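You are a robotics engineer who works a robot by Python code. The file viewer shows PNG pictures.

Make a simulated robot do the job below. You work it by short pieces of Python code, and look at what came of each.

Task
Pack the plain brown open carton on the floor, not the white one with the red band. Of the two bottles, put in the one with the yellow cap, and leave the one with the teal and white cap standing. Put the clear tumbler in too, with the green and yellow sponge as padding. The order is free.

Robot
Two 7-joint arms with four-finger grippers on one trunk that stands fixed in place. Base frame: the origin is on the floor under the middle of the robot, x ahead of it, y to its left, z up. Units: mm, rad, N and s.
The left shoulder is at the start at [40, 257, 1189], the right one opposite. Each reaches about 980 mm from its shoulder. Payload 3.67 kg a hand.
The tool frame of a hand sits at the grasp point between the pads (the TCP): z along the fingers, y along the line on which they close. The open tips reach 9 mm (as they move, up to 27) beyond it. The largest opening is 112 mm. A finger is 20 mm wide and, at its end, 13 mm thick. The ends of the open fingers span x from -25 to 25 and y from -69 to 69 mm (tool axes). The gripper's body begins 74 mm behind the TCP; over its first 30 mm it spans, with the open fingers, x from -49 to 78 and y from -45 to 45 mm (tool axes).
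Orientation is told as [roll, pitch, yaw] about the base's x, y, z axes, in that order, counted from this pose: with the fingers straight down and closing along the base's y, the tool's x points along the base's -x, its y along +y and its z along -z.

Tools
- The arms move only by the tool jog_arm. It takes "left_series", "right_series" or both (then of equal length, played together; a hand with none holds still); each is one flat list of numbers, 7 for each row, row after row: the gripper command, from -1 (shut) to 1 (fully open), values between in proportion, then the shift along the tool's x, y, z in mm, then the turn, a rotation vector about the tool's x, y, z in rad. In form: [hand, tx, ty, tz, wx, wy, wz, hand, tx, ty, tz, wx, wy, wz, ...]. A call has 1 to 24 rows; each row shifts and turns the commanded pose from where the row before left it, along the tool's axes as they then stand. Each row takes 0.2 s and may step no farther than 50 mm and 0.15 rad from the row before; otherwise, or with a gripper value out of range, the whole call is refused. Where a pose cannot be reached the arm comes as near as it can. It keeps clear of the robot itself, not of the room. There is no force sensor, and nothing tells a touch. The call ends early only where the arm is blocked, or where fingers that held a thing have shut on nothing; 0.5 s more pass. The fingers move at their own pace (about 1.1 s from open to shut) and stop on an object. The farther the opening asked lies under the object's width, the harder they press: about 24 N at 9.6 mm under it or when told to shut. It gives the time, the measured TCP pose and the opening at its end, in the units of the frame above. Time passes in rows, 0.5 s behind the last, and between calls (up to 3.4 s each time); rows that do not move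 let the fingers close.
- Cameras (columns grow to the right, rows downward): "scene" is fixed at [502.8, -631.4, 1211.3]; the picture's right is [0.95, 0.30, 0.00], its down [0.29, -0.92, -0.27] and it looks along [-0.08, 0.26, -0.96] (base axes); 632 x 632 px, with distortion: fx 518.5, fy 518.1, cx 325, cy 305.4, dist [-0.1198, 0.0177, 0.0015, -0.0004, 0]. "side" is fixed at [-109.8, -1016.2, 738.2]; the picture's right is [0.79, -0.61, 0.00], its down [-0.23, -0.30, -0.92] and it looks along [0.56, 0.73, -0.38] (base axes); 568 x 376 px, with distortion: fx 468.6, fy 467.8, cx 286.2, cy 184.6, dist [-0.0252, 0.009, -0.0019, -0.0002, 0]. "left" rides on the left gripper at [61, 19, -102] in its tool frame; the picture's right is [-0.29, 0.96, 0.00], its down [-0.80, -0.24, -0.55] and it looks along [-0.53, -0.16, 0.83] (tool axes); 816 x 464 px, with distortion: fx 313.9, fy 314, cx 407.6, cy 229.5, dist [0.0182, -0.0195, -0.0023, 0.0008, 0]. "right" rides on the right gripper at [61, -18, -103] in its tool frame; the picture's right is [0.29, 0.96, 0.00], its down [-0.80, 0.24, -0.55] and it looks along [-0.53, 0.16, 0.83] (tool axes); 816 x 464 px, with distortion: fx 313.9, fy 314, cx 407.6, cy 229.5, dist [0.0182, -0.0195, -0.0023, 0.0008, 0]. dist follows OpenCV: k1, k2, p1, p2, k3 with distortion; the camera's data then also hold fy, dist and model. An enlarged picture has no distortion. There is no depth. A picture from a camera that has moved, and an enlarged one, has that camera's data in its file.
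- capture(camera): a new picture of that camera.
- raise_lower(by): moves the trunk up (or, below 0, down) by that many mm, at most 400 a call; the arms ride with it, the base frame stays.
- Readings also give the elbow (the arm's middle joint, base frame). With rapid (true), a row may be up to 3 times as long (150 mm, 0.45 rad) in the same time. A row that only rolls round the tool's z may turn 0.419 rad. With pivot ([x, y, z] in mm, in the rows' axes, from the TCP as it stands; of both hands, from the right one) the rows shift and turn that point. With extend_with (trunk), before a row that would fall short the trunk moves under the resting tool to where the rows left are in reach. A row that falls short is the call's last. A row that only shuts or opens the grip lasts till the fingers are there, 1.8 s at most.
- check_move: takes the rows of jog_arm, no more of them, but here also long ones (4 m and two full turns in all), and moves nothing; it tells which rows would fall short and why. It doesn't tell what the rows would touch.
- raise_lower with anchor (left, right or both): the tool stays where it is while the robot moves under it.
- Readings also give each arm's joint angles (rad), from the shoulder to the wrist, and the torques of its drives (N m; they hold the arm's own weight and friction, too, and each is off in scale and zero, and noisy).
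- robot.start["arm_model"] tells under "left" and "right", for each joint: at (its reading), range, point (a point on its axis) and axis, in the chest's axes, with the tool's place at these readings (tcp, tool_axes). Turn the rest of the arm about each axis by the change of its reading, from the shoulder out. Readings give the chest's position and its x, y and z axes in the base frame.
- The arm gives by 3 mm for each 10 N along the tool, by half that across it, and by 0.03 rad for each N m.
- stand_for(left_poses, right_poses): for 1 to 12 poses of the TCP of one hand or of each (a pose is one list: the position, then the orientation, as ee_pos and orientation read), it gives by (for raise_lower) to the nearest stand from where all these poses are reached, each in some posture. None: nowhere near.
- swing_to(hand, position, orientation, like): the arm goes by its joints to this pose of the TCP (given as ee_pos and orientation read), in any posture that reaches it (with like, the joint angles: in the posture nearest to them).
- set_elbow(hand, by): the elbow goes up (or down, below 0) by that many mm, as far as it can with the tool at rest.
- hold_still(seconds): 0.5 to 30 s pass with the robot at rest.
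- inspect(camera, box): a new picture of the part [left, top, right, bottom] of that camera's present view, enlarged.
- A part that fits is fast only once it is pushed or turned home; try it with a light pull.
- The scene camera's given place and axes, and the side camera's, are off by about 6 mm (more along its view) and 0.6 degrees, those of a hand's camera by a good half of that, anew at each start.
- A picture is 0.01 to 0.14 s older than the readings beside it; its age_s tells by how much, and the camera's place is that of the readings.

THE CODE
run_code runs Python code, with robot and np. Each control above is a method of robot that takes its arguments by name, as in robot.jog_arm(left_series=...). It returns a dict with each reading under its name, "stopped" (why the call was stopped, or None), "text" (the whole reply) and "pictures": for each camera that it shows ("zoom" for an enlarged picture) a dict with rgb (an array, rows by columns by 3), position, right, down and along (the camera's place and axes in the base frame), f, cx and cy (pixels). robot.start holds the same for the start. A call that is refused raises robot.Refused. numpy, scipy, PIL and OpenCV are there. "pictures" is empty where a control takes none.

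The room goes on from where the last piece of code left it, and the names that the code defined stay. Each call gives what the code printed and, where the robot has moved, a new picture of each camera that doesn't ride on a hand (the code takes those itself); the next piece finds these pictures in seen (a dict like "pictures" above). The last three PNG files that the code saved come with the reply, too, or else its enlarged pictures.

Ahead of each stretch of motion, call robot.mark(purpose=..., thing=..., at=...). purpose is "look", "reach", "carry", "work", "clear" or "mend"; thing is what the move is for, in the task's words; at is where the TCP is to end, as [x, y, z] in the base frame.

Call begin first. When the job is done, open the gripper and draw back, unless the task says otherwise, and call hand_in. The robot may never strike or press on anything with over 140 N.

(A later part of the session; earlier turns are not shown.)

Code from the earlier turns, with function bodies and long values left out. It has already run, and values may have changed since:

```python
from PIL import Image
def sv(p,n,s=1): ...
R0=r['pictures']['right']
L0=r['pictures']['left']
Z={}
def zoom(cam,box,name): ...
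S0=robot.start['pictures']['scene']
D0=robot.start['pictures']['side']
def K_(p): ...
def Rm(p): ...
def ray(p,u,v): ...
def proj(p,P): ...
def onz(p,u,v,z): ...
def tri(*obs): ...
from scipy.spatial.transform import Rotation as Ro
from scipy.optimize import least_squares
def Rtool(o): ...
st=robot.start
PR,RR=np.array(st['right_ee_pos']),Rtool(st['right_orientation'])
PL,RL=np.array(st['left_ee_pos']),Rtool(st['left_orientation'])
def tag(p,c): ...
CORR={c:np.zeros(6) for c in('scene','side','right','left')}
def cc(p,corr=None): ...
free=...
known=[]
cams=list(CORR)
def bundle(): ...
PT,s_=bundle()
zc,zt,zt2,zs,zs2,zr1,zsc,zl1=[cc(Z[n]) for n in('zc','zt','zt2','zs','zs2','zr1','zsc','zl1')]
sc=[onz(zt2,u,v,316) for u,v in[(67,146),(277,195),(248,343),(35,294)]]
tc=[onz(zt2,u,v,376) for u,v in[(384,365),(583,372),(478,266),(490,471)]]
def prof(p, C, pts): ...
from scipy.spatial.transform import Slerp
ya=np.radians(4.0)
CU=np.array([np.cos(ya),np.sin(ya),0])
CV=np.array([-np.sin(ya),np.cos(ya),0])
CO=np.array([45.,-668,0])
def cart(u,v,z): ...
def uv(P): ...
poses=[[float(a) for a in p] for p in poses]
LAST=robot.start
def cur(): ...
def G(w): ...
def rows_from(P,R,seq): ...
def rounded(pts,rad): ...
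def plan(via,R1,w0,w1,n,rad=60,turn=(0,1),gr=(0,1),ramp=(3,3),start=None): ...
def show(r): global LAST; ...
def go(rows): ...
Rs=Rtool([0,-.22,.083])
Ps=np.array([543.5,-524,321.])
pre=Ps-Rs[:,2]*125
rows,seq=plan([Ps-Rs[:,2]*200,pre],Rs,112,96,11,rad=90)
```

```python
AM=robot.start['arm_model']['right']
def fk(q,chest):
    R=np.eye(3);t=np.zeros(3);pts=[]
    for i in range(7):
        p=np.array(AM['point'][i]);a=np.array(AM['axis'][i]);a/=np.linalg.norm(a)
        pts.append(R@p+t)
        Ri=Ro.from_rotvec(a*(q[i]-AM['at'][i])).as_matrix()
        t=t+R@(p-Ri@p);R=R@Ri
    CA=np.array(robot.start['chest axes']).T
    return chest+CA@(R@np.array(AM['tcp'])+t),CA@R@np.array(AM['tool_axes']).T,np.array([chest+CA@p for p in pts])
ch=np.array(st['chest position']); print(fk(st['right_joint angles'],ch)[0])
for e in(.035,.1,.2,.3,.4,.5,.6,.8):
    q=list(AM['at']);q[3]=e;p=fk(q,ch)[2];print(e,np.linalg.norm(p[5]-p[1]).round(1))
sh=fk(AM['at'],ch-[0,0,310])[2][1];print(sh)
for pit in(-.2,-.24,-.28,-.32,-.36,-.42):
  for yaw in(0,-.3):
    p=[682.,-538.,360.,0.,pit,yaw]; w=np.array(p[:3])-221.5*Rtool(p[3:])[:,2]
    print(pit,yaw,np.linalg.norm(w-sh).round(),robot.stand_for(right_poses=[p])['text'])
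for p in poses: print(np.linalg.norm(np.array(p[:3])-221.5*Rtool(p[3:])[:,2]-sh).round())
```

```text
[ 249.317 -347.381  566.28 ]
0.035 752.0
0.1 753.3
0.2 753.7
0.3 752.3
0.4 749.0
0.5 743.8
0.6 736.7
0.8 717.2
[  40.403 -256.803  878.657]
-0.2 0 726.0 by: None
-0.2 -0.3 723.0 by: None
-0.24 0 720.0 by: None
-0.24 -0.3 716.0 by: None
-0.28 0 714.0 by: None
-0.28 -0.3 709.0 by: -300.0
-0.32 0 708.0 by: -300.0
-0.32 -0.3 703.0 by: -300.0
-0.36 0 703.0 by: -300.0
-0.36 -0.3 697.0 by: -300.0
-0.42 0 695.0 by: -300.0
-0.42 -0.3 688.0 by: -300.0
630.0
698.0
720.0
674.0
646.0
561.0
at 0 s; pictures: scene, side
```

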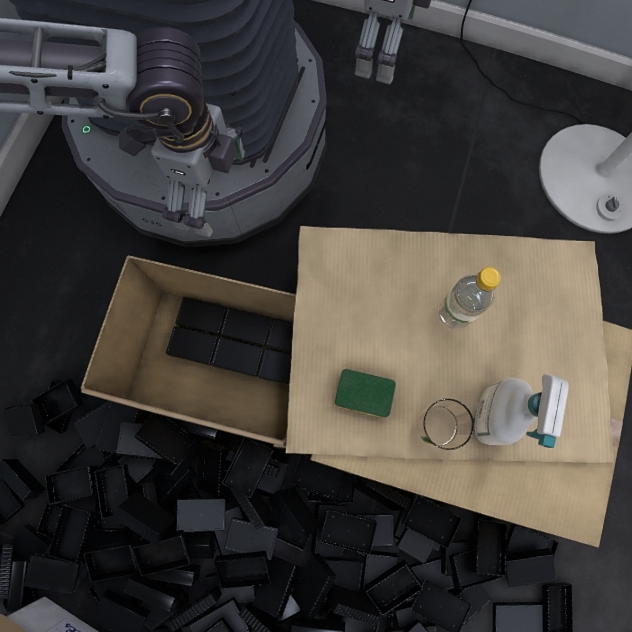

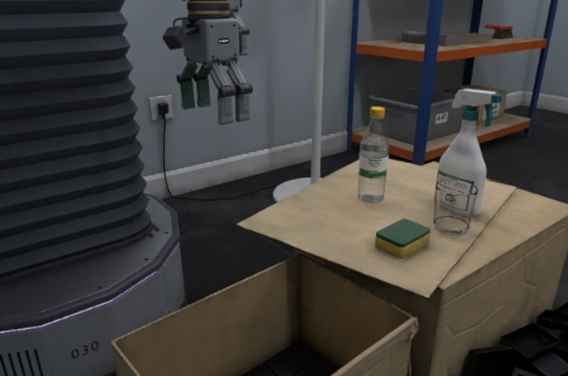

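```python
robot.mark(purpose='reach',thing='green and yellow sponge',at=[float(a) for a in Ps])
r=go(rows)
r=robot.raise_lower(by=-300,anchor='right'); show(r); print(r['text'])
def cap(c='right',name=None,s=1.5):
    p=tag(robot.capture(camera=c)['pictures'][c],c)
    if name: sv(p,name+'.png',s)
    return p
R1=cap('right','r1'); L1=cap('left','l1')
```

```text
stopped None t 3.5 {'left_ee_pos': [420.7, -83.4, 624.7], 'right_ee_pos': [515.7, -524.6, 446.1], 'right_orientation': [0.001, -0.218, 0.077], 'right_gripper_width': 96.8, 'right_joint angles': [0.293, 0.525, -0.291, 0.709, 0.801, -0.796, -0.403], 'right_joint torques': [15.48, 13.97, 4.4, 7.52, 0.06, 0.33, -0.04], 'right_elbow': [160.7, -421.9, 902.5], 'trunk travel left (down, up)': [-310.0, 204.0]}
stopped None t 4.4 {'left_ee_pos': [422.3, -83.2, 615.9], 'right_ee_pos': [515.2, -527.4, 446.3], 'right_orientation': [0.001, -0.216, 0.077], 'right_gripper_width': 96.8, 'right_joint angles': [0.272, 0.541, -0.291, 0.756, 0.799, -0.815, -0.379], 'right_joint torques': [15.66, 13.65, 4.73, 7.55, 0.18, 0.44, -0.09], 'right_elbow': [150.7, -426.1, 896.4], 'trunk travel left (down, up)': [-303.0, 211.0]}
t: 4.4
left_ee_pos: [422.3, -83.2, 615.9]
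left_orientation: [0.001, 0.002, 0.001]
left_gripper_width: 112.0
left_joint angles: [0.323, 0.003, -0.934, 1.422, 0.26, -1.614, 0.92]
left_joint torques: [14.09, -12.24, 2.3, 9.73, -0.03, -0.07, 0.22]
left_elbow: [169.6, 234.2, 853.3]
left hand out of reach, approached as far as the arm can: row 1 (row 1: the arm would meet the robot's body; short by 293.0 mm and 0.0 rad)
right_ee_pos: [515.2, -527.4, 446.3]
right_orientation: [0.001, -0.216, 0.077]
right_gripper_width: 96.8
right_joint angles: [0.272, 0.541, -0.291, 0.756, 0.799, -0.815, -0.379]
right_joint torques: [15.66, 13.65, 4.73, 7.55, 0.18, 0.44, -0.09]
right_elbow: [150.7, -426.1, 896.4]
trunk travel left (down, up): [-303.0, 211.0]
chest position: [3.5, -2.6, 1181.7]
chest axes: [[1.0, 0.0, -0.0035], [0.0, 1.0, 0.0021], [0.0035, -0.0021, 1.0]]
at 4 s; pictures: scene, side, r1.png, l1.png
```

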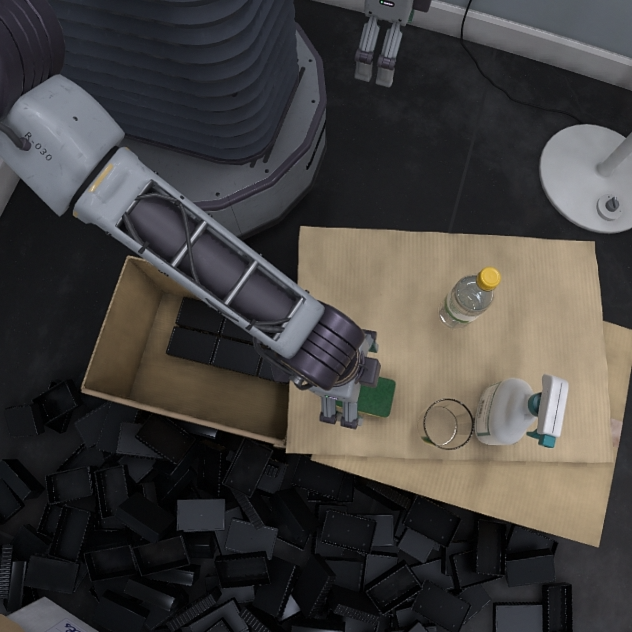

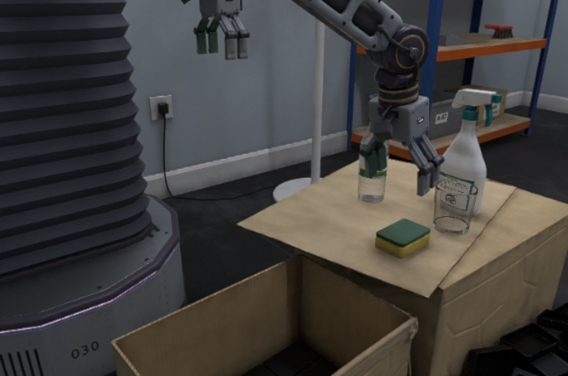

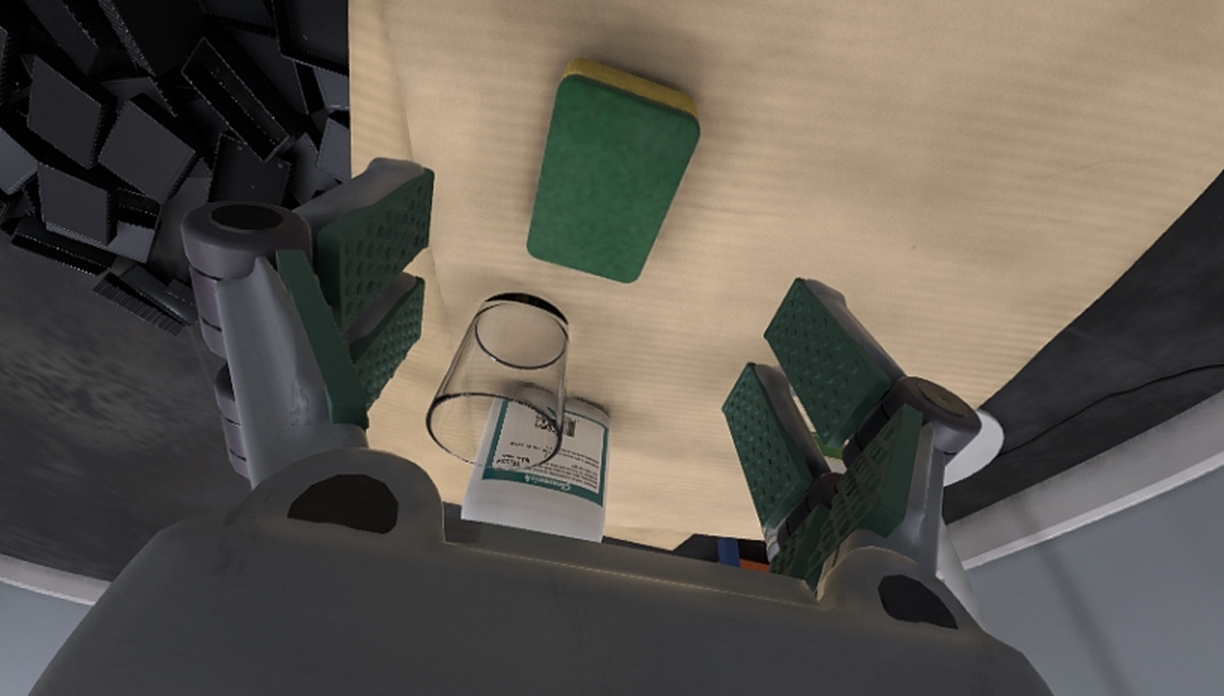

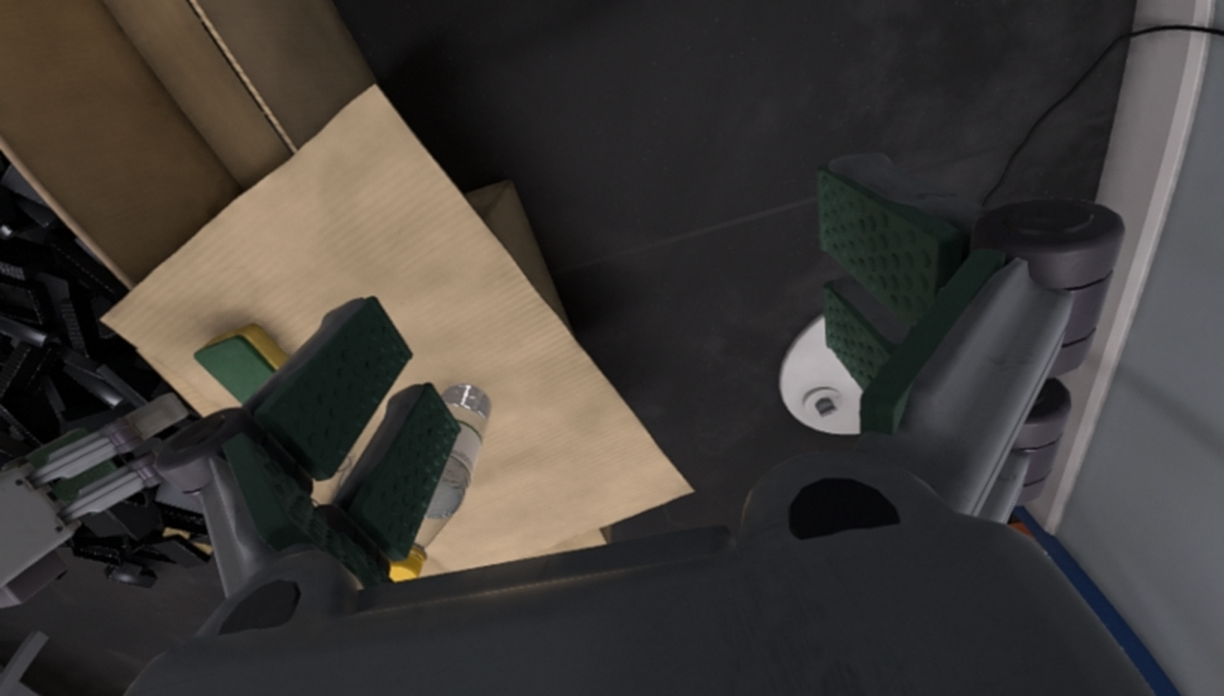

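```python
r=robot.raise_lower(by=-293,anchor='both'); show(r); print(r['text'])
```

```text
stopped None t 5.2 {'left_ee_pos': [422.3, -83.4, 616.2], 'right_ee_pos': [515.6, -527.3, 446.6], 'right_orientation': [0.001, -0.216, 0.078], 'right_gripper_width': 96.8, 'right_joint angles': [0.262, 0.546, -0.284, 0.778, 0.792, -0.826, -0.368], 'right_joint torques': [15.41, 13.79, 4.8, 7.62, 0.14, 0.42, -0.09], 'right_elbow': [150.0, -432.0, 892.6], 'trunk travel left (down, up)': [-300.0, 213.0]}
t: 5.2
left_ee_pos: [422.3, -83.4, 616.2]
left_orientation: [0.001, 0.002, 0.001]
left_gripper_width: 112.0
left_joint angles: [0.323, 0.005, -0.934, 1.433, 0.26, -1.623, 0.922]
left_joint torques: [14.49, -12.47, 1.72, 9.15, 0.08, -0.1, 0.18]
left_elbow: [168.3, 231.4, 853.8]
left hand out of reach, approached as far as the arm can: row 1
right_ee_pos: [515.6, -527.3, 446.6]
right_orientation: [0.001, -0.216, 0.078]
right_gripper_width: 96.8
right_joint angles: [0.262, 0.546, -0.284, 0.778, 0.792, -0.826, -0.368]
right_joint torques: [15.41, 13.79, 4.8, 7.62, 0.14, 0.42, -0.09]
right_elbow: [150.0, -432.0, 892.6]
trunk travel left (down, up): [-300.0, 213.0]
chest position: [4.8, -1.5, 1178.0]
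chest axes: [[1.0, 0.0, -0.0036], [0.0, 1.0, 0.0022], [0.0036, -0.0022, 1.0]]
at 5 s; pictures: scene, side
```

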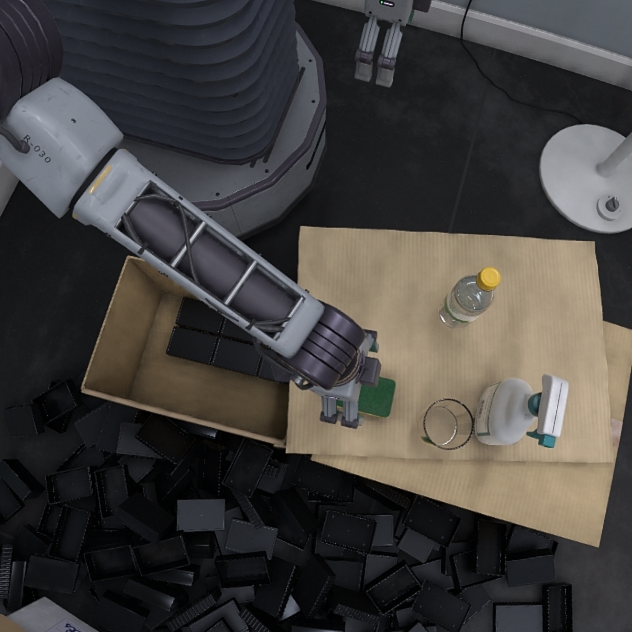

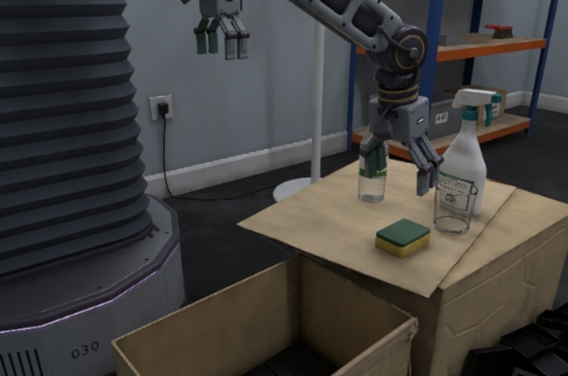

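```python
s0=cc(S0); d0=cc(D0)
print('lamp',onz(s0,603,170,25),'wall',onz(s0,460,37,0),onz(s0,630,88,0),'back wall',onz(s0,0,215,0),onz(s0,50,120,0))
print('wall side',onz(d0,180,197,0),onz(d0,340,152,0))
print('base',[onz(s0,u,v,0).round() for u,v in[(326,140),(285,215),(240,240),(190,245)]])
PLn,RLn=np.array(LAST['left_ee_pos']),Rtool(LAST['left_orientation'])
for tgt in([470,60,620],[470,120,620],[500,0,620],[430,150,620]):
    rw=rows_from(PLn,RLn,[(np.array(tgt,float),RLn,112)])
    print(tgt,robot.check_move(left_series=rw))
```

```text
lamp [1003.953  263.765   25.   ] wall [538.465 590.31    0.   ] [1062.878  594.728    0.   ] back wall [-488.585 -340.866    0.   ] [-491.273  -35.515    0.   ]
wall side [570.421 557.764   0.   ] [1441.286  578.163    0.   ]
base [array([273., 122.,   0.]), array([ 241., -120.,    0.]), array([ 156., -219.,    0.]), array([  40., -269.,   -0.])]
[470, 60, 620] {'stopped': None, 'text': 'every row is in reach', 'every row is in reach': '', 'pictures': {}}
[470, 120, 620] {'stopped': None, 'text': 'every row is in reach', 'every row is in reach': '', 'pictures': {}}
[500, 0, 620] {'stopped': None, 'text': 'every row is in reach', 'every row is in reach': '', 'pictures': {}}
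[430, 150, 620] {'stopped': None, 'text': 'every row is in reach', 'every row is in reach': '', 'pictures': {}}
at 5 s; pictures: scene, side
```

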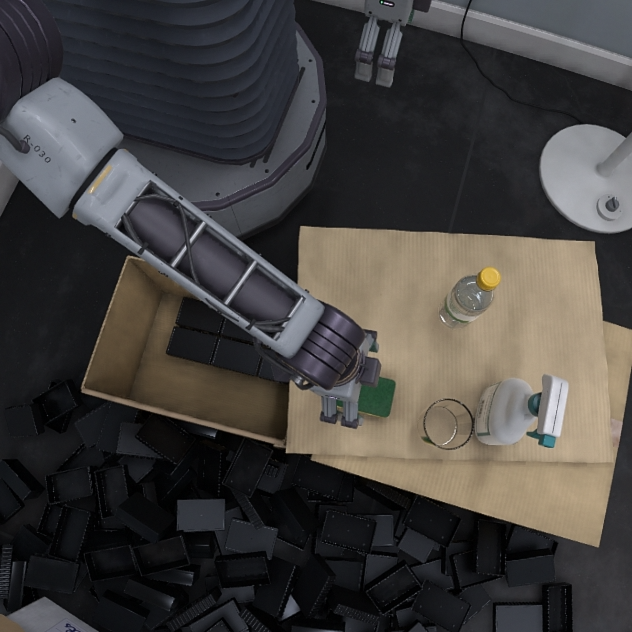

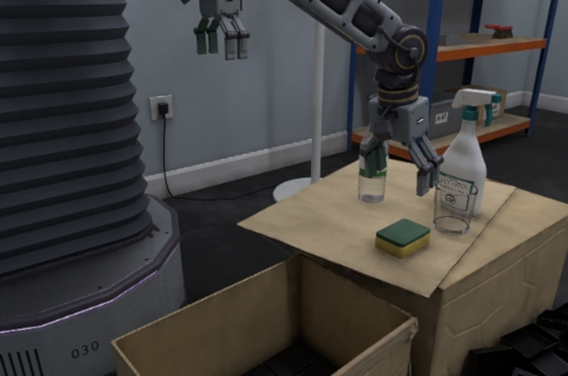

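```python
tgt=np.array([530.,140,625])
rw,_=plan([tgt],RLn,112,112,7,ramp=(2,2),start=(PLn,RLn))
print(robot.check_move(left_series=rw)['text'])
robot.mark(purpose='mend',thing='left arm, off the column so that the trunk can sink',at=[float(a) for a in tgt])
r=robot.jog_arm(left_series=rw); show(r); print(r['left_elbow'],r['left_joint angles'])
```

```text
len 248.0 max step 49.6 0.0
every row is in reach
stopped None t 7.8 {'left_ee_pos': [527.0, 139.7, 625.2], 'right_ee_pos': [515.4, -527.2, 446.4], 'right_orientation': [0.001, -0.216, 0.077], 'right_gripper_width': 96.8, 'right_joint angles': [0.265, 0.545, -0.284, 0.771, 0.796, -0.822, -0.375], 'right_joint torques': [15.0, 14.66, 4.94, 7.94, 0.11, 0.33, -0.08], 'right_elbow': [148.3, -430.8, 890.1], 'trunk travel left (down, up)': [-300.0, 213.0]}
[184.7, 352.9, 875.4] [0.372, 0.342, -0.688, 1.489, 0.49, -1.581, 0.604]
at 8 s; pictures: scene, side
```

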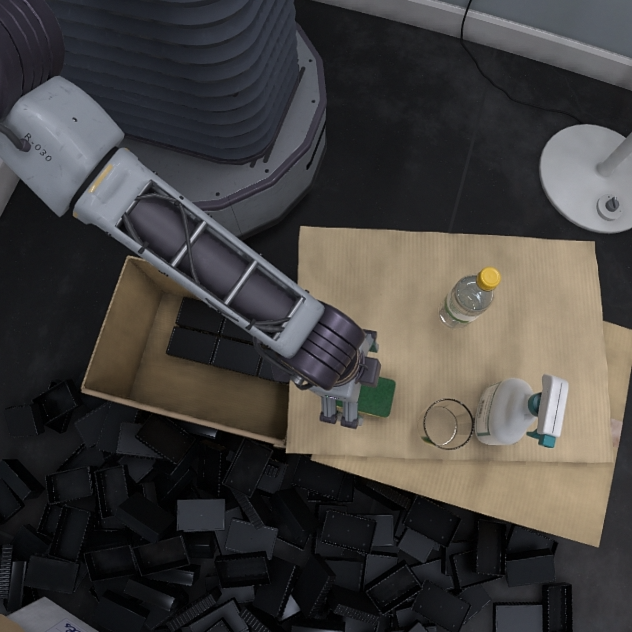

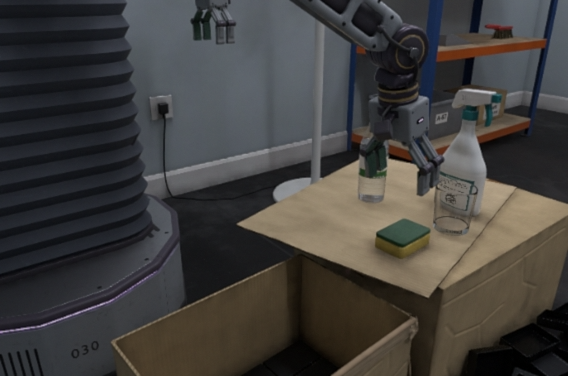

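```python
robot.mark(purpose='reach',thing='green and yellow sponge',at=[float(a) for a in Ps])
r=robot.raise_lower(by=-292,anchor='right'); show(r); print(r['text'])
R1=cap('right','r1'); L1=cap('left','l1')
```

```text
stopped None t 12.6 {'left_ee_pos': [527.3, 140.3, 334.1], 'right_ee_pos': [516.2, -526.2, 447.2], 'right_orientation': [0.001, -0.219, 0.086], 'right_gripper_width': 96.8, 'right_joint angles': [-0.037, 0.946, -0.017, 1.679, 0.939, -1.361, 0.012], 'right_joint torques': [13.04, 18.32, 10.28, 7.11, -0.04, 0.48, -0.11], 'right_elbow': [65.8, -541.8, 681.8], 'trunk travel left (down, up)': [-8.0, 505.0]}
t: 12.6
left_ee_pos: [527.3, 140.3, 334.1]
left_orientation: [0.001, 0.002, 0.001]
left_gripper_width: 112.0
left_joint angles: [0.375, 0.342, -0.686, 1.485, 0.492, -1.581, 0.602]
left_joint torques: [17.26, -1.42, 4.05, 9.02, 0.02, -0.14, 0.16]
left_elbow: [186.6, 356.7, 580.7]
right_ee_pos: [516.2, -526.2, 447.2]
right_orientation: [0.001, -0.219, 0.086]
right_gripper_width: 96.8
right_joint angles: [-0.037, 0.946, -0.017, 1.679, 0.939, -1.361, 0.012]
right_joint torques: [13.04, 18.32, 10.28, 7.11, -0.04, 0.48, -0.11]
right_elbow: [65.8, -541.8, 681.8]
trunk travel left (down, up): [-8.0, 505.0]
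chest position: [3.3, -1.2, 887.6]
chest axes: [[1.0, 0.0, -0.0036], [0.0, 1.0, 0.0015], [0.0036, -0.0015, 1.0]]
at 13 s; pictures: scene, side, r1.png, l1.png
```

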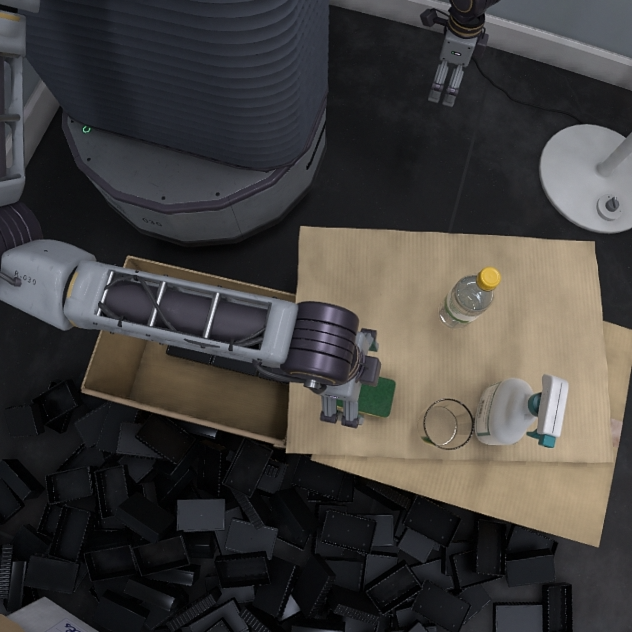

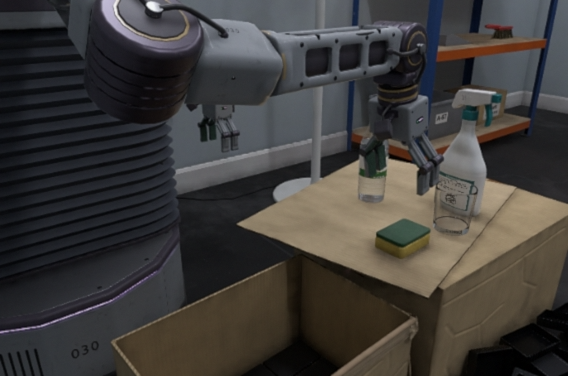

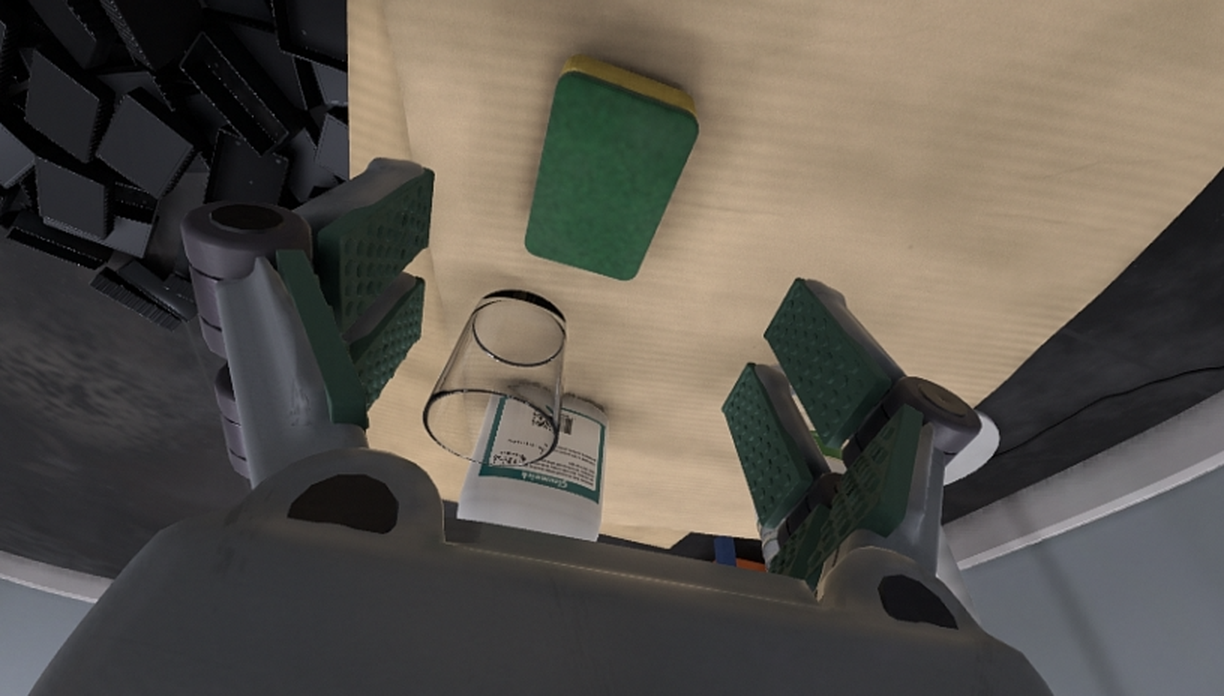

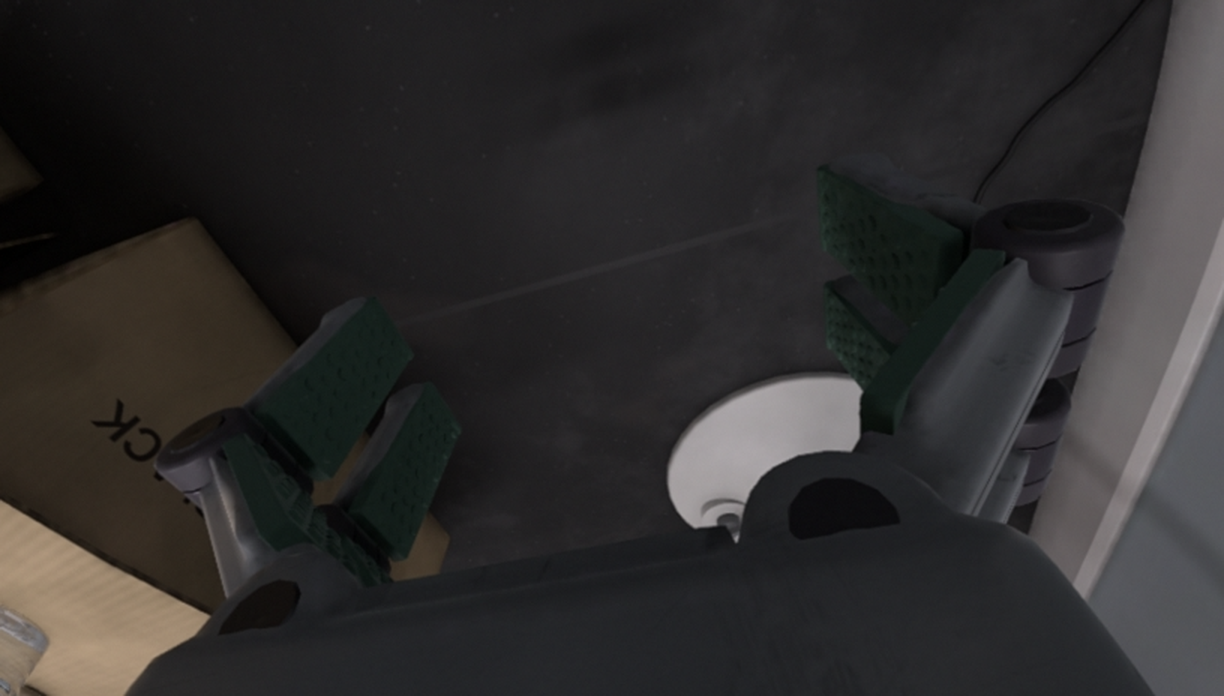

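```python
from PIL import ImageDraw
def circ(c,r,z,n=48): return [[c[0]+r*np.cos(a),c[1]+r*np.sin(a),z] for a in np.linspace(0,2*np.pi,n)]
def overlay(p,polys,name,s=2,crop=None):
    im=Image.fromarray(np.asarray(p['rgb']).astype(np.uint8)); im=im.resize((int(im.width*s),int(im.height*s)),Image.LANCZOS); d=ImageDraw.Draw(im)
    for P in polys:
        q=(proj(cc(p),P))*s; d.line([tuple(a) for a in q],fill=(255,0,0),width=1)
    if crop: im=im.crop([c*s for c in crop])
    im.save(name+'.png')
sc=np.array(sc); 
overlay(R1,[np.r_[sc,sc[:1]],np.r_[sc,sc[:1]]-[0,0,30],circ(PT['trim'],40,376),circ(PT['trim'],36,286)],'o1',s=3.5,crop=(240,10,520,340))
Rp=Rtool([0,-.22,ya-np.pi/2]); Pp=cart(108,62,40)
P,R=cur()
print(robot.check_move(right_series=rows_from(P,R,[(Ps,Rs,96),(Ps+[-10,0,50],Rs,60),(cart(125,90,350),Rp,60),(Pp+[0,0,60],Rp,60),(Pp,Rp,60)]))['text'])
```

```text
every row is in reach
at 13 s; pictures: scene, side, o1.png
```

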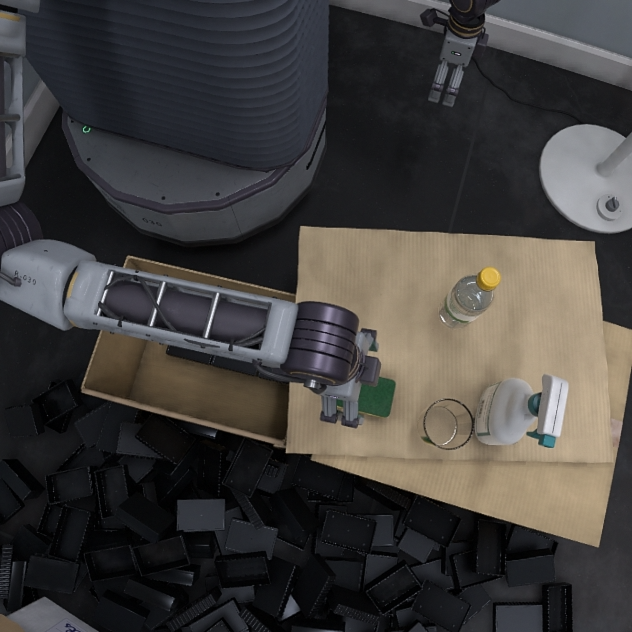

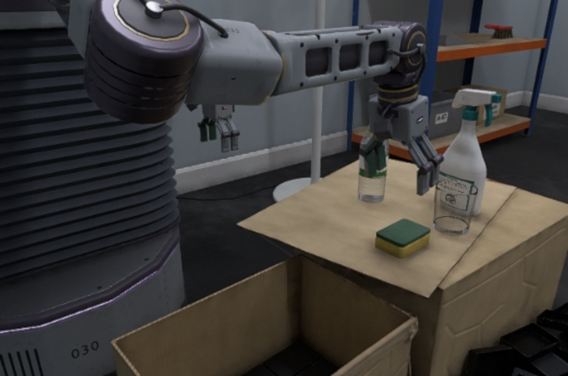

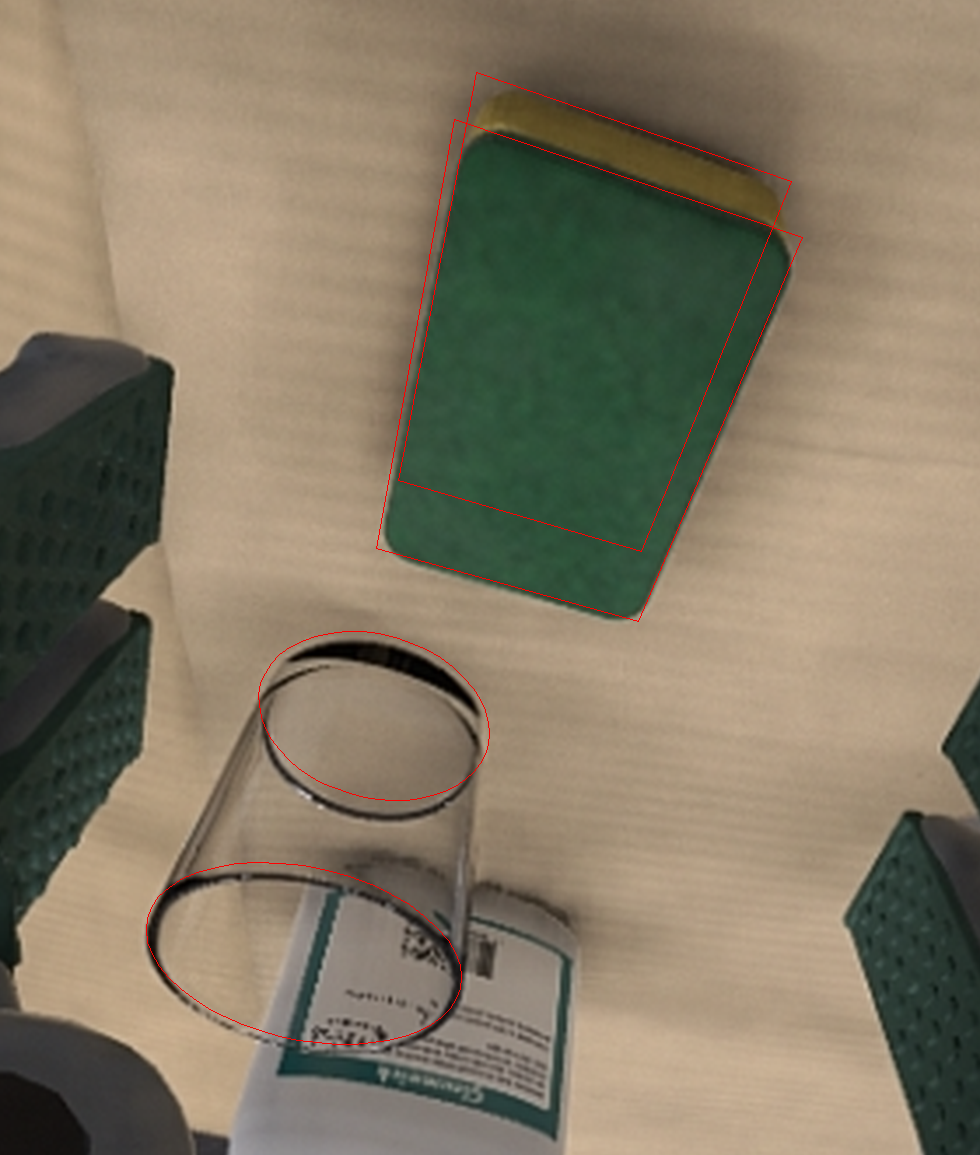

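```python
Ps=np.array([544,-523.5,322.])
robot.mark(purpose='reach',thing='green and yellow sponge',at=[float(a) for a in Ps])
rows,seq=plan([Ps],Rs,96,82,6,ramp=(2,3))
rows+=[G(58),0,0,0,0,0,0]
r=go(rows)
R2=cap('right','r2')
p=zoom('side',[350,170,470,265],'zs3')
```

```text
len 128.0 max step 36.7 0.001
stopped None t 15.3 {'left_ee_pos': [527.3, 140.3, 333.7], 'right_ee_pos': [543.2, -523.6, 322.1], 'right_orientation': [0.001, -0.219, 0.077], 'right_gripper_width': 60.1, 'right_joint angles': [0.129, 0.766, -0.208, 1.332, 0.813, -1.164, -0.105], 'right_joint torques': [14.38, 16.19, 7.93, 7.84, 0.01, 0.38, -0.08], 'right_elbow': [106.1, -493.4, 636.8], 'trunk travel left (down, up)': [-8.0, 505.0]}
zs3 (377, 568, 3) {'position': array([ -109.8, -1016.2,   738.2]), 'right': array([ 0.792, -0.61 ,  0.   ]), 'down': array([-0.234, -0.303, -0.924]), 'along': array([ 0.564,  0.732, -0.383]), 'f': 1842.2, 'cx': -204.7, 'cy': 57.4, 'age_s': 0.077}
at 15 s; pictures: scene, side, r2.png, zs3.png
```

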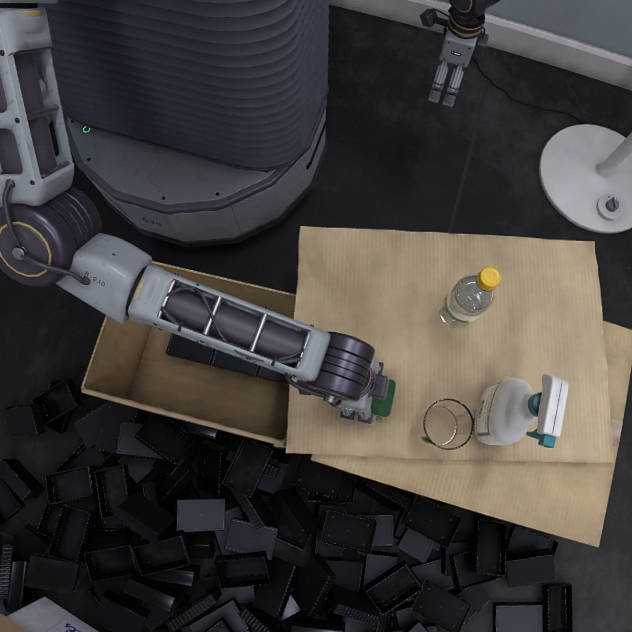

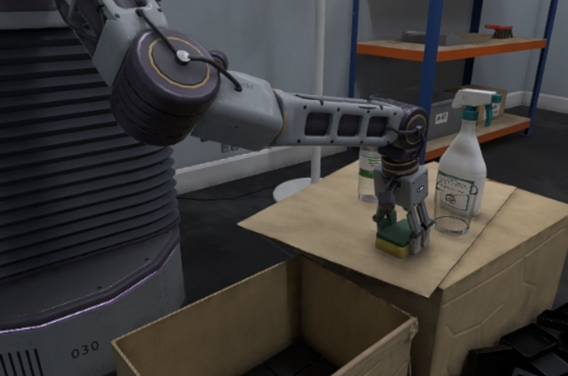

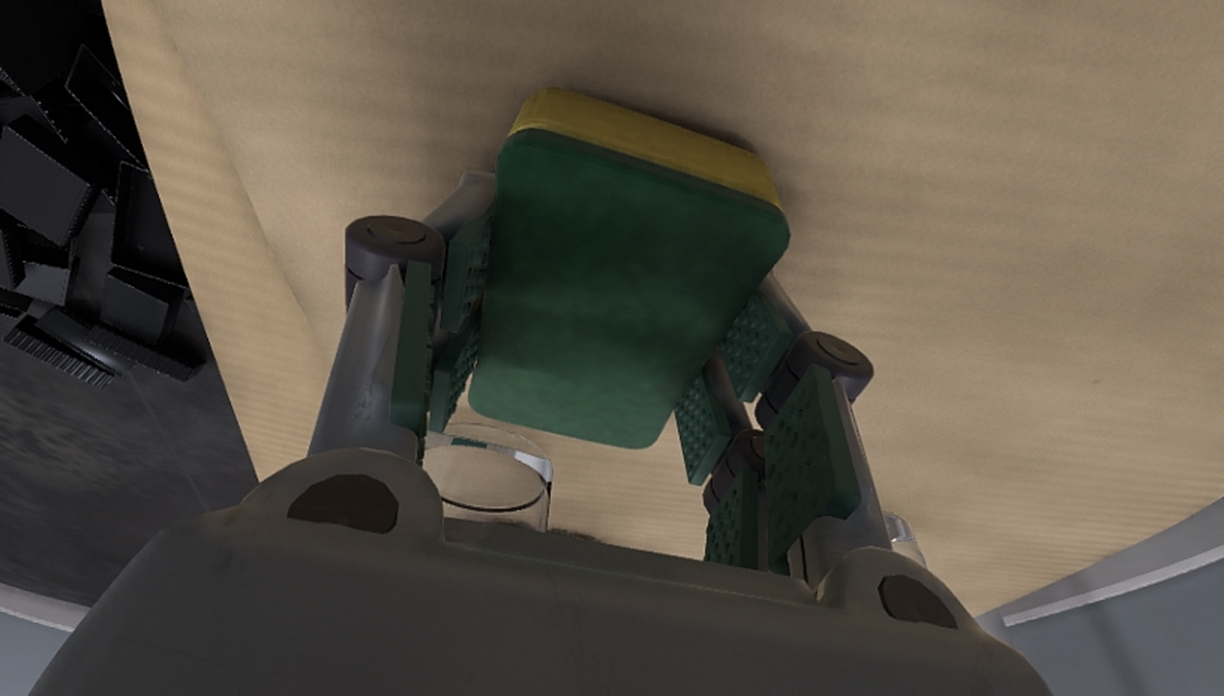

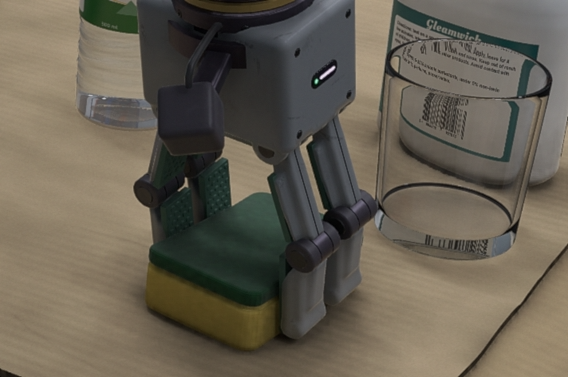

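```python
Pg,Rg=cur()
SP_local=(sc+[0,0,1]-Pg)@Rg
Pp=cart(108,62,40)
rows,seq=plan([Pg+[-5,0,60],cart(125,95,345),cart(108,72,130)],Rp,58,58,21,rad=[50,110],turn=(.07,.74))
print(robot.check_move(right_series=rows)['text'])
print([tuple(uv(s[0]).round()) for s in seq])
robot.mark(purpose='carry',thing='green and yellow sponge',at=[float(a) for a in Pp])
r=go(rows)
R3=cap('right','r3')
p=tag(zoom('scene',[70,230,310,470],'zc3'),'scene')
```

```text
len 604.0 max step 33.5 0.131
every row is in reach
[(np.float64(507.0), np.float64(109.0), np.float64(328.0)), (np.float64(504.0), np.float64(109.0), np.float64(344.0)), (np.float64(491.0), np.float64(109.0), np.float64(368.0)), (np.float64(460.0), np.float64(108.0), np.float64(378.0)), (np.float64(426.0), np.float64(107.0), np.float64(375.0)), (np.float64(393.0), np.float64(105.0), np.float64(371.0)), (np.float64(359.0), np.float64(104.0), np.float64(368.0)), (np.float64(326.0), np.float64(103.0), np.float64(365.0)), (np.float64(293.0), np.float64(102.0), np.float64(362.0)), (np.float64(259.0), np.float64(100.0), np.float64(358.0)), (np.float64(226.0), np.float64(99.0), np.float64(355.0)), (np.float64(193.0), np.float64(97.0), np.float64(347.0)), (np.float64(164.0), np.float64(95.0), np.float64(332.0)), (np.float64(140.0), np.float64(92.0), np.float64(308.0)), (np.float64(125.0), np.float64(88.0), np.float64(279.0)), (np.float64(118.0), np.float64(84.0), np.float64(246.0)), (np.float64(115.0), np.float64(81.0), np.float64(213.0)), (np.float64(112.0), np.float64(77.0), np.float64(180.0)), (np.float64(110.0), np.float64(74.0), np.float64(152.0)), (np.float64(108.0), np.float64(73.0), np.float64(136.0)), (np.float64(108.0), np.float64(72.0), np.float64(130.0))]
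stopped None t 19.8 {'left_ee_pos': [527.2, 140.4, 333.6], 'right_ee_pos': [150.1, -587.7, 127.9], 'right_orientation': [0.004, -0.227, -1.501], 'right_gripper_width': 59.8, 'right_joint angles': [-0.593, 0.305, 0.372, 1.382, 0.309, -0.85, 1.15], 'right_joint torques': [-2.78, 10.58, 5.34, 8.4, -0.33, 0.07, -0.06], 'right_elbow': [-119.2, -372.0, 594.9], 'trunk travel left (down, up)': [-8.0, 505.0]}
zc3 (632, 632, 3) {'position': array([ 502.8, -631.4, 1211.3]), 'right': array([0.954, 0.301, 0.   ]), 'down': array([ 0.29 , -0.918, -0.271]), 'along': array([-0.082,  0.258, -0.963]), 'f': 1306.6, 'cx': 669.6, 'cy': 198.4, 'age_s': 0.114}
at 20 s; pictures: scene, side, r3.png, zc3.png
```

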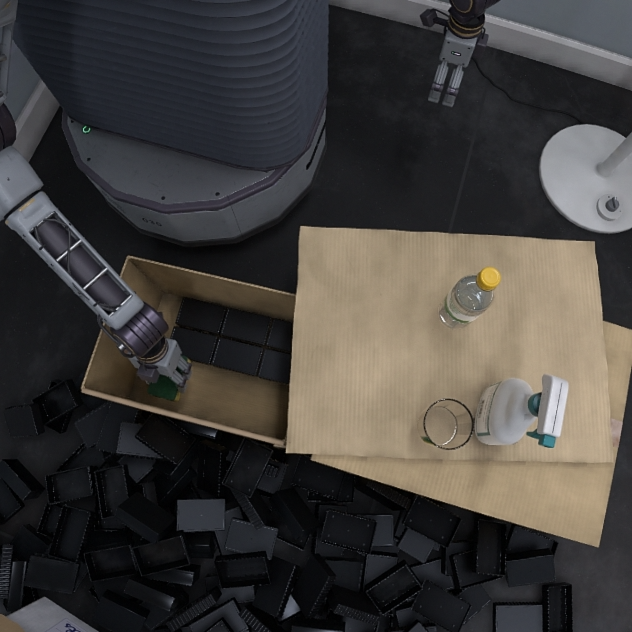

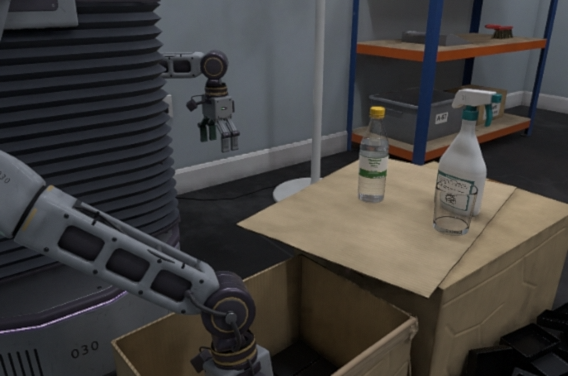

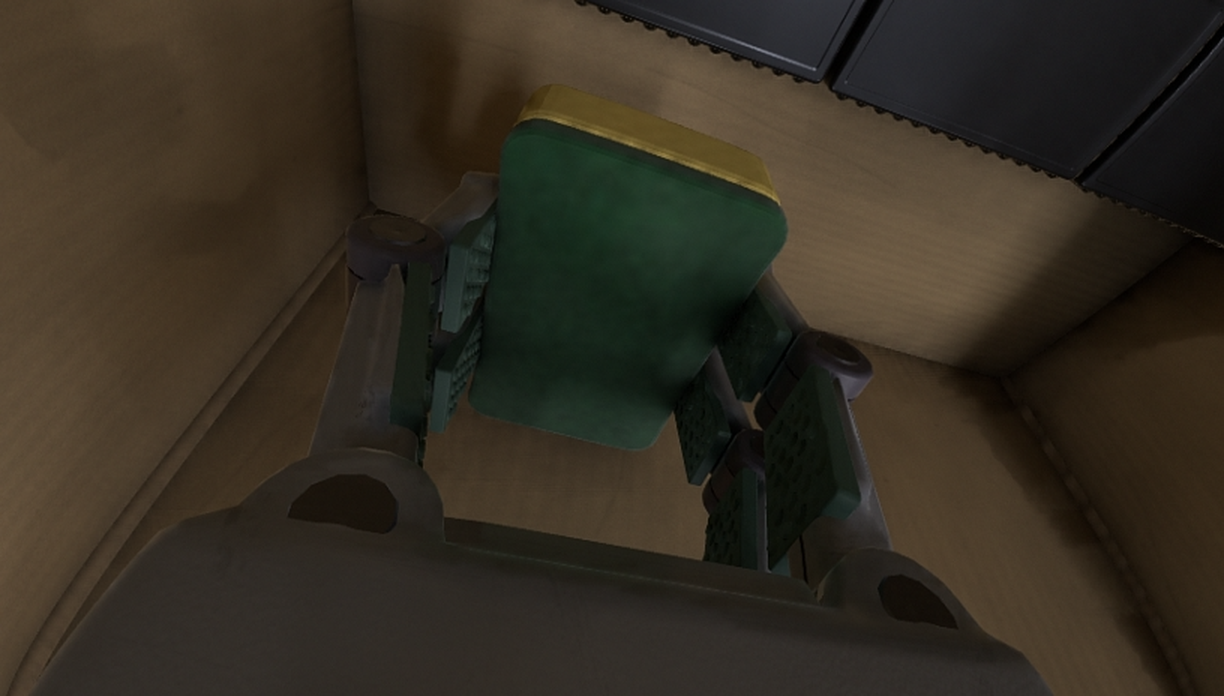

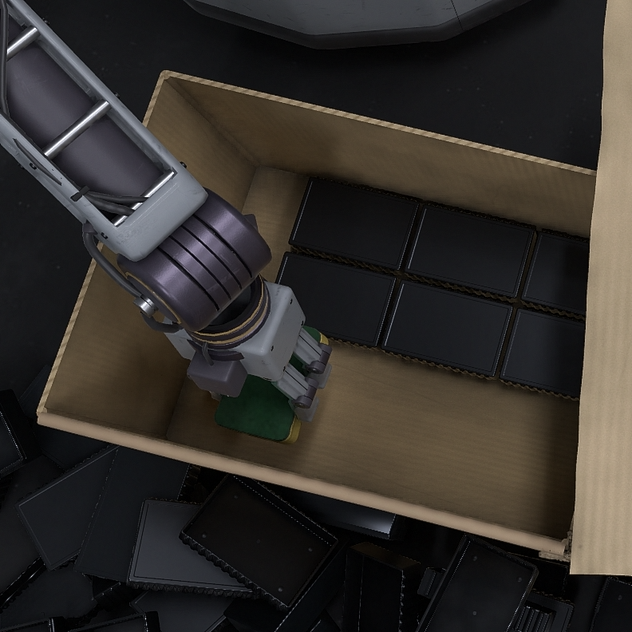

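```python
r3=cc(R3)
def show_tri(n,*o):
    P,e=tri(*o); print(n,P,uv(P),e)
show_tri('corner NL',(r3,371/1.5,203/1.5),(zc,168,438))
show_tri('tray gap 12',(r3,827/1.5,83/1.5),(zc,381,348),(zr1,322,-3))
show_tri('tray gap 23',(r3,1078/1.5,182/1.5),(zc,498,378),(zr1,316,160))
for z in(3,6,9):
    print(z,[uv(onz(r3,u/1.5,v/1.5,z)) for u,v in[(371,203),(352,0),(1003,378),(870,345),(1195,243)]])
for z in(6,15,25,30):
    print('tray edge',z,[uv(onz(r3,u/1.5,v/1.5,z)) for u,v in[(580,6),(800,84),(1060,180)]],[uv(onz(zc,u,v,z)) for u,v in[(275,328),(440,367)]])
overlay(R3,[[cart(0,263,5),cart(0,0,5),cart(387,0,5),cart(387,263,5)],[cart(0,0,5),cart(0,0,100),cart(0,0,200)],[cart(62,120,25),cart(387,120,25)]],'o3',s=1.5)
```

```text
corner NL [  45.4 -667.9    3.3] [0.4 0.1 3.3] [1.4, 1.4]
tray gap 12 [ 207.5 -535.6   29.6] [171.3 120.7  29.6] [0.9, 0.7, 1.4]
tray gap 23 [ 315.8 -528.4   31.8] [279.9 120.4  31.8] [0.5, 0.7, 1.1]
3 [array([-1.3, -0.4,  3. ]), array([-2.1, 87.9,  3. ]), array([389.5,  -0.2,   3. ]), array([292.9,  -2.8,   3. ]), array([393.7, 110.3,   3. ])]
6 [array([0. , 1.8, 6. ]), array([-0.7, 88.9,  6. ]), array([385.3,   2. ,   6. ]), array([290.1,  -0.5,   6. ]), array([389.5, 110.9,   6. ])]
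9 [array([1.4, 4.1, 9. ]), array([ 0.6, 89.8,  9. ]), array([381.1,   4.3,   9. ]), array([287.3,   1.8,   9. ]), array([385.2, 111.6,   9. ])]
tray edge 6 [array([ 81.3, 112.1,   6. ]), array([170.6, 113.1,   6. ]), array([299. , 113.6,   6. ])] [array([ 64.9, 118.1,   6. ]), array([222.5, 119.7,   6. ])]
tray edge 15 [array([ 81.8, 114. ,  15. ]), array([167.2, 114.9,  15. ]), array([290.1, 115.4,  15. ])] [array([ 67.9, 117.2,  15. ]), array([224.3, 118.8,  15. ])]
tray edge 25 [array([ 82.4, 116.1,  25. ]), array([163.5, 117. ,  25. ]), array([280.2, 117.5,  25. ])] [array([ 71.2, 116.3,  25. ]), array([226.3, 117.9,  25. ])]
tray edge 30 [array([ 82.7, 117.2,  30. ]), array([161.7, 118.1,  30. ]), array([275.2, 118.5,  30. ])] [array([ 72.8, 115.8,  30. ]), array([227.3, 117.4,  30. ])]
at 20 s; pictures: o3.png
```

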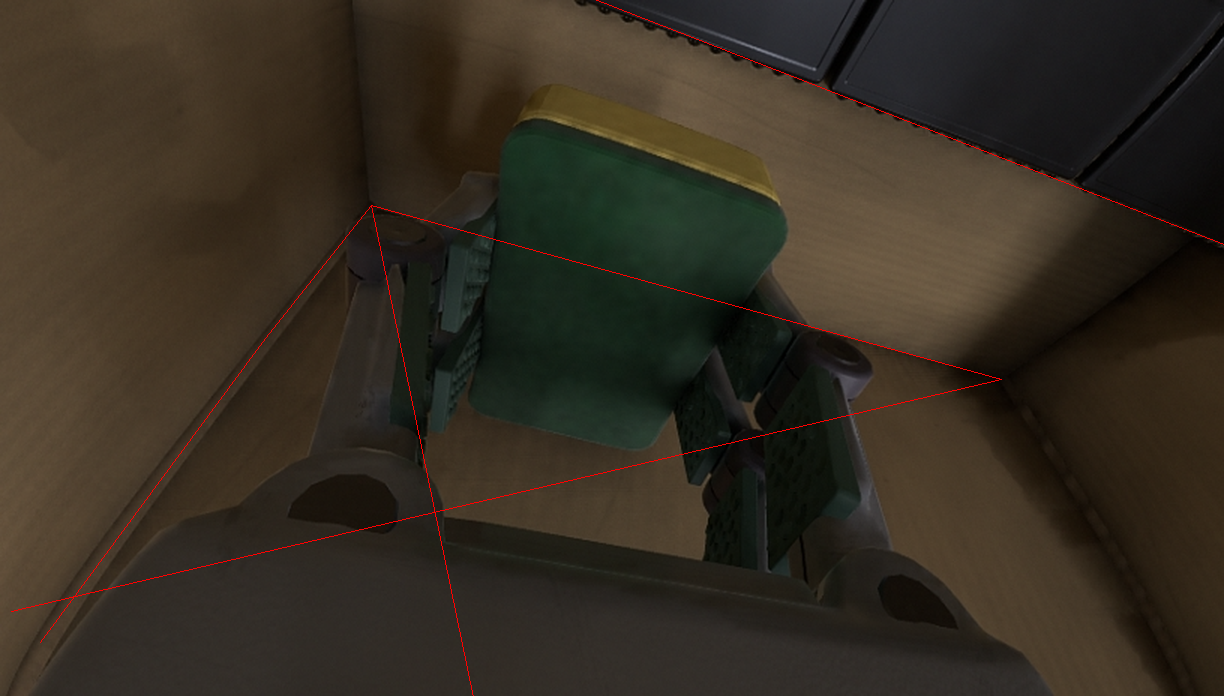

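```python
Pp=cart(107,61,39)
robot.mark(purpose='carry',thing='green and yellow sponge',at=[float(a) for a in Pp])
rows,seq=plan([cart(107,61,75),Pp],Rp,58,58,5,rad=25,ramp=(1.5,3))
r=go(rows); print(uv(cur()[0]))
R4=cap('right','r4')
```

```text
len 90.0 max step 31.8 0.003
stopped None t 21.1 {'left_ee_pos': [527.2, 140.3, 333.6], 'right_ee_pos': [146.3, -601.6, 37.6], 'right_orientation': [-0.001, -0.217, -1.5], 'right_gripper_width': 60.1, 'right_joint angles': [-0.34, 0.335, 0.305, 0.89, 0.347, -0.609, 1.035], 'right_joint torques': [-0.17, 13.4, 3.54, 6.07, -0.16, 0.24, -0.03], 'right_elbow': [-42.3, -378.7, 567.8], 'trunk travel left (down, up)': [-8.0, 505.0]}
[105.7  59.2  37.6]
at 22 s; pictures: scene, side, r4.png
```

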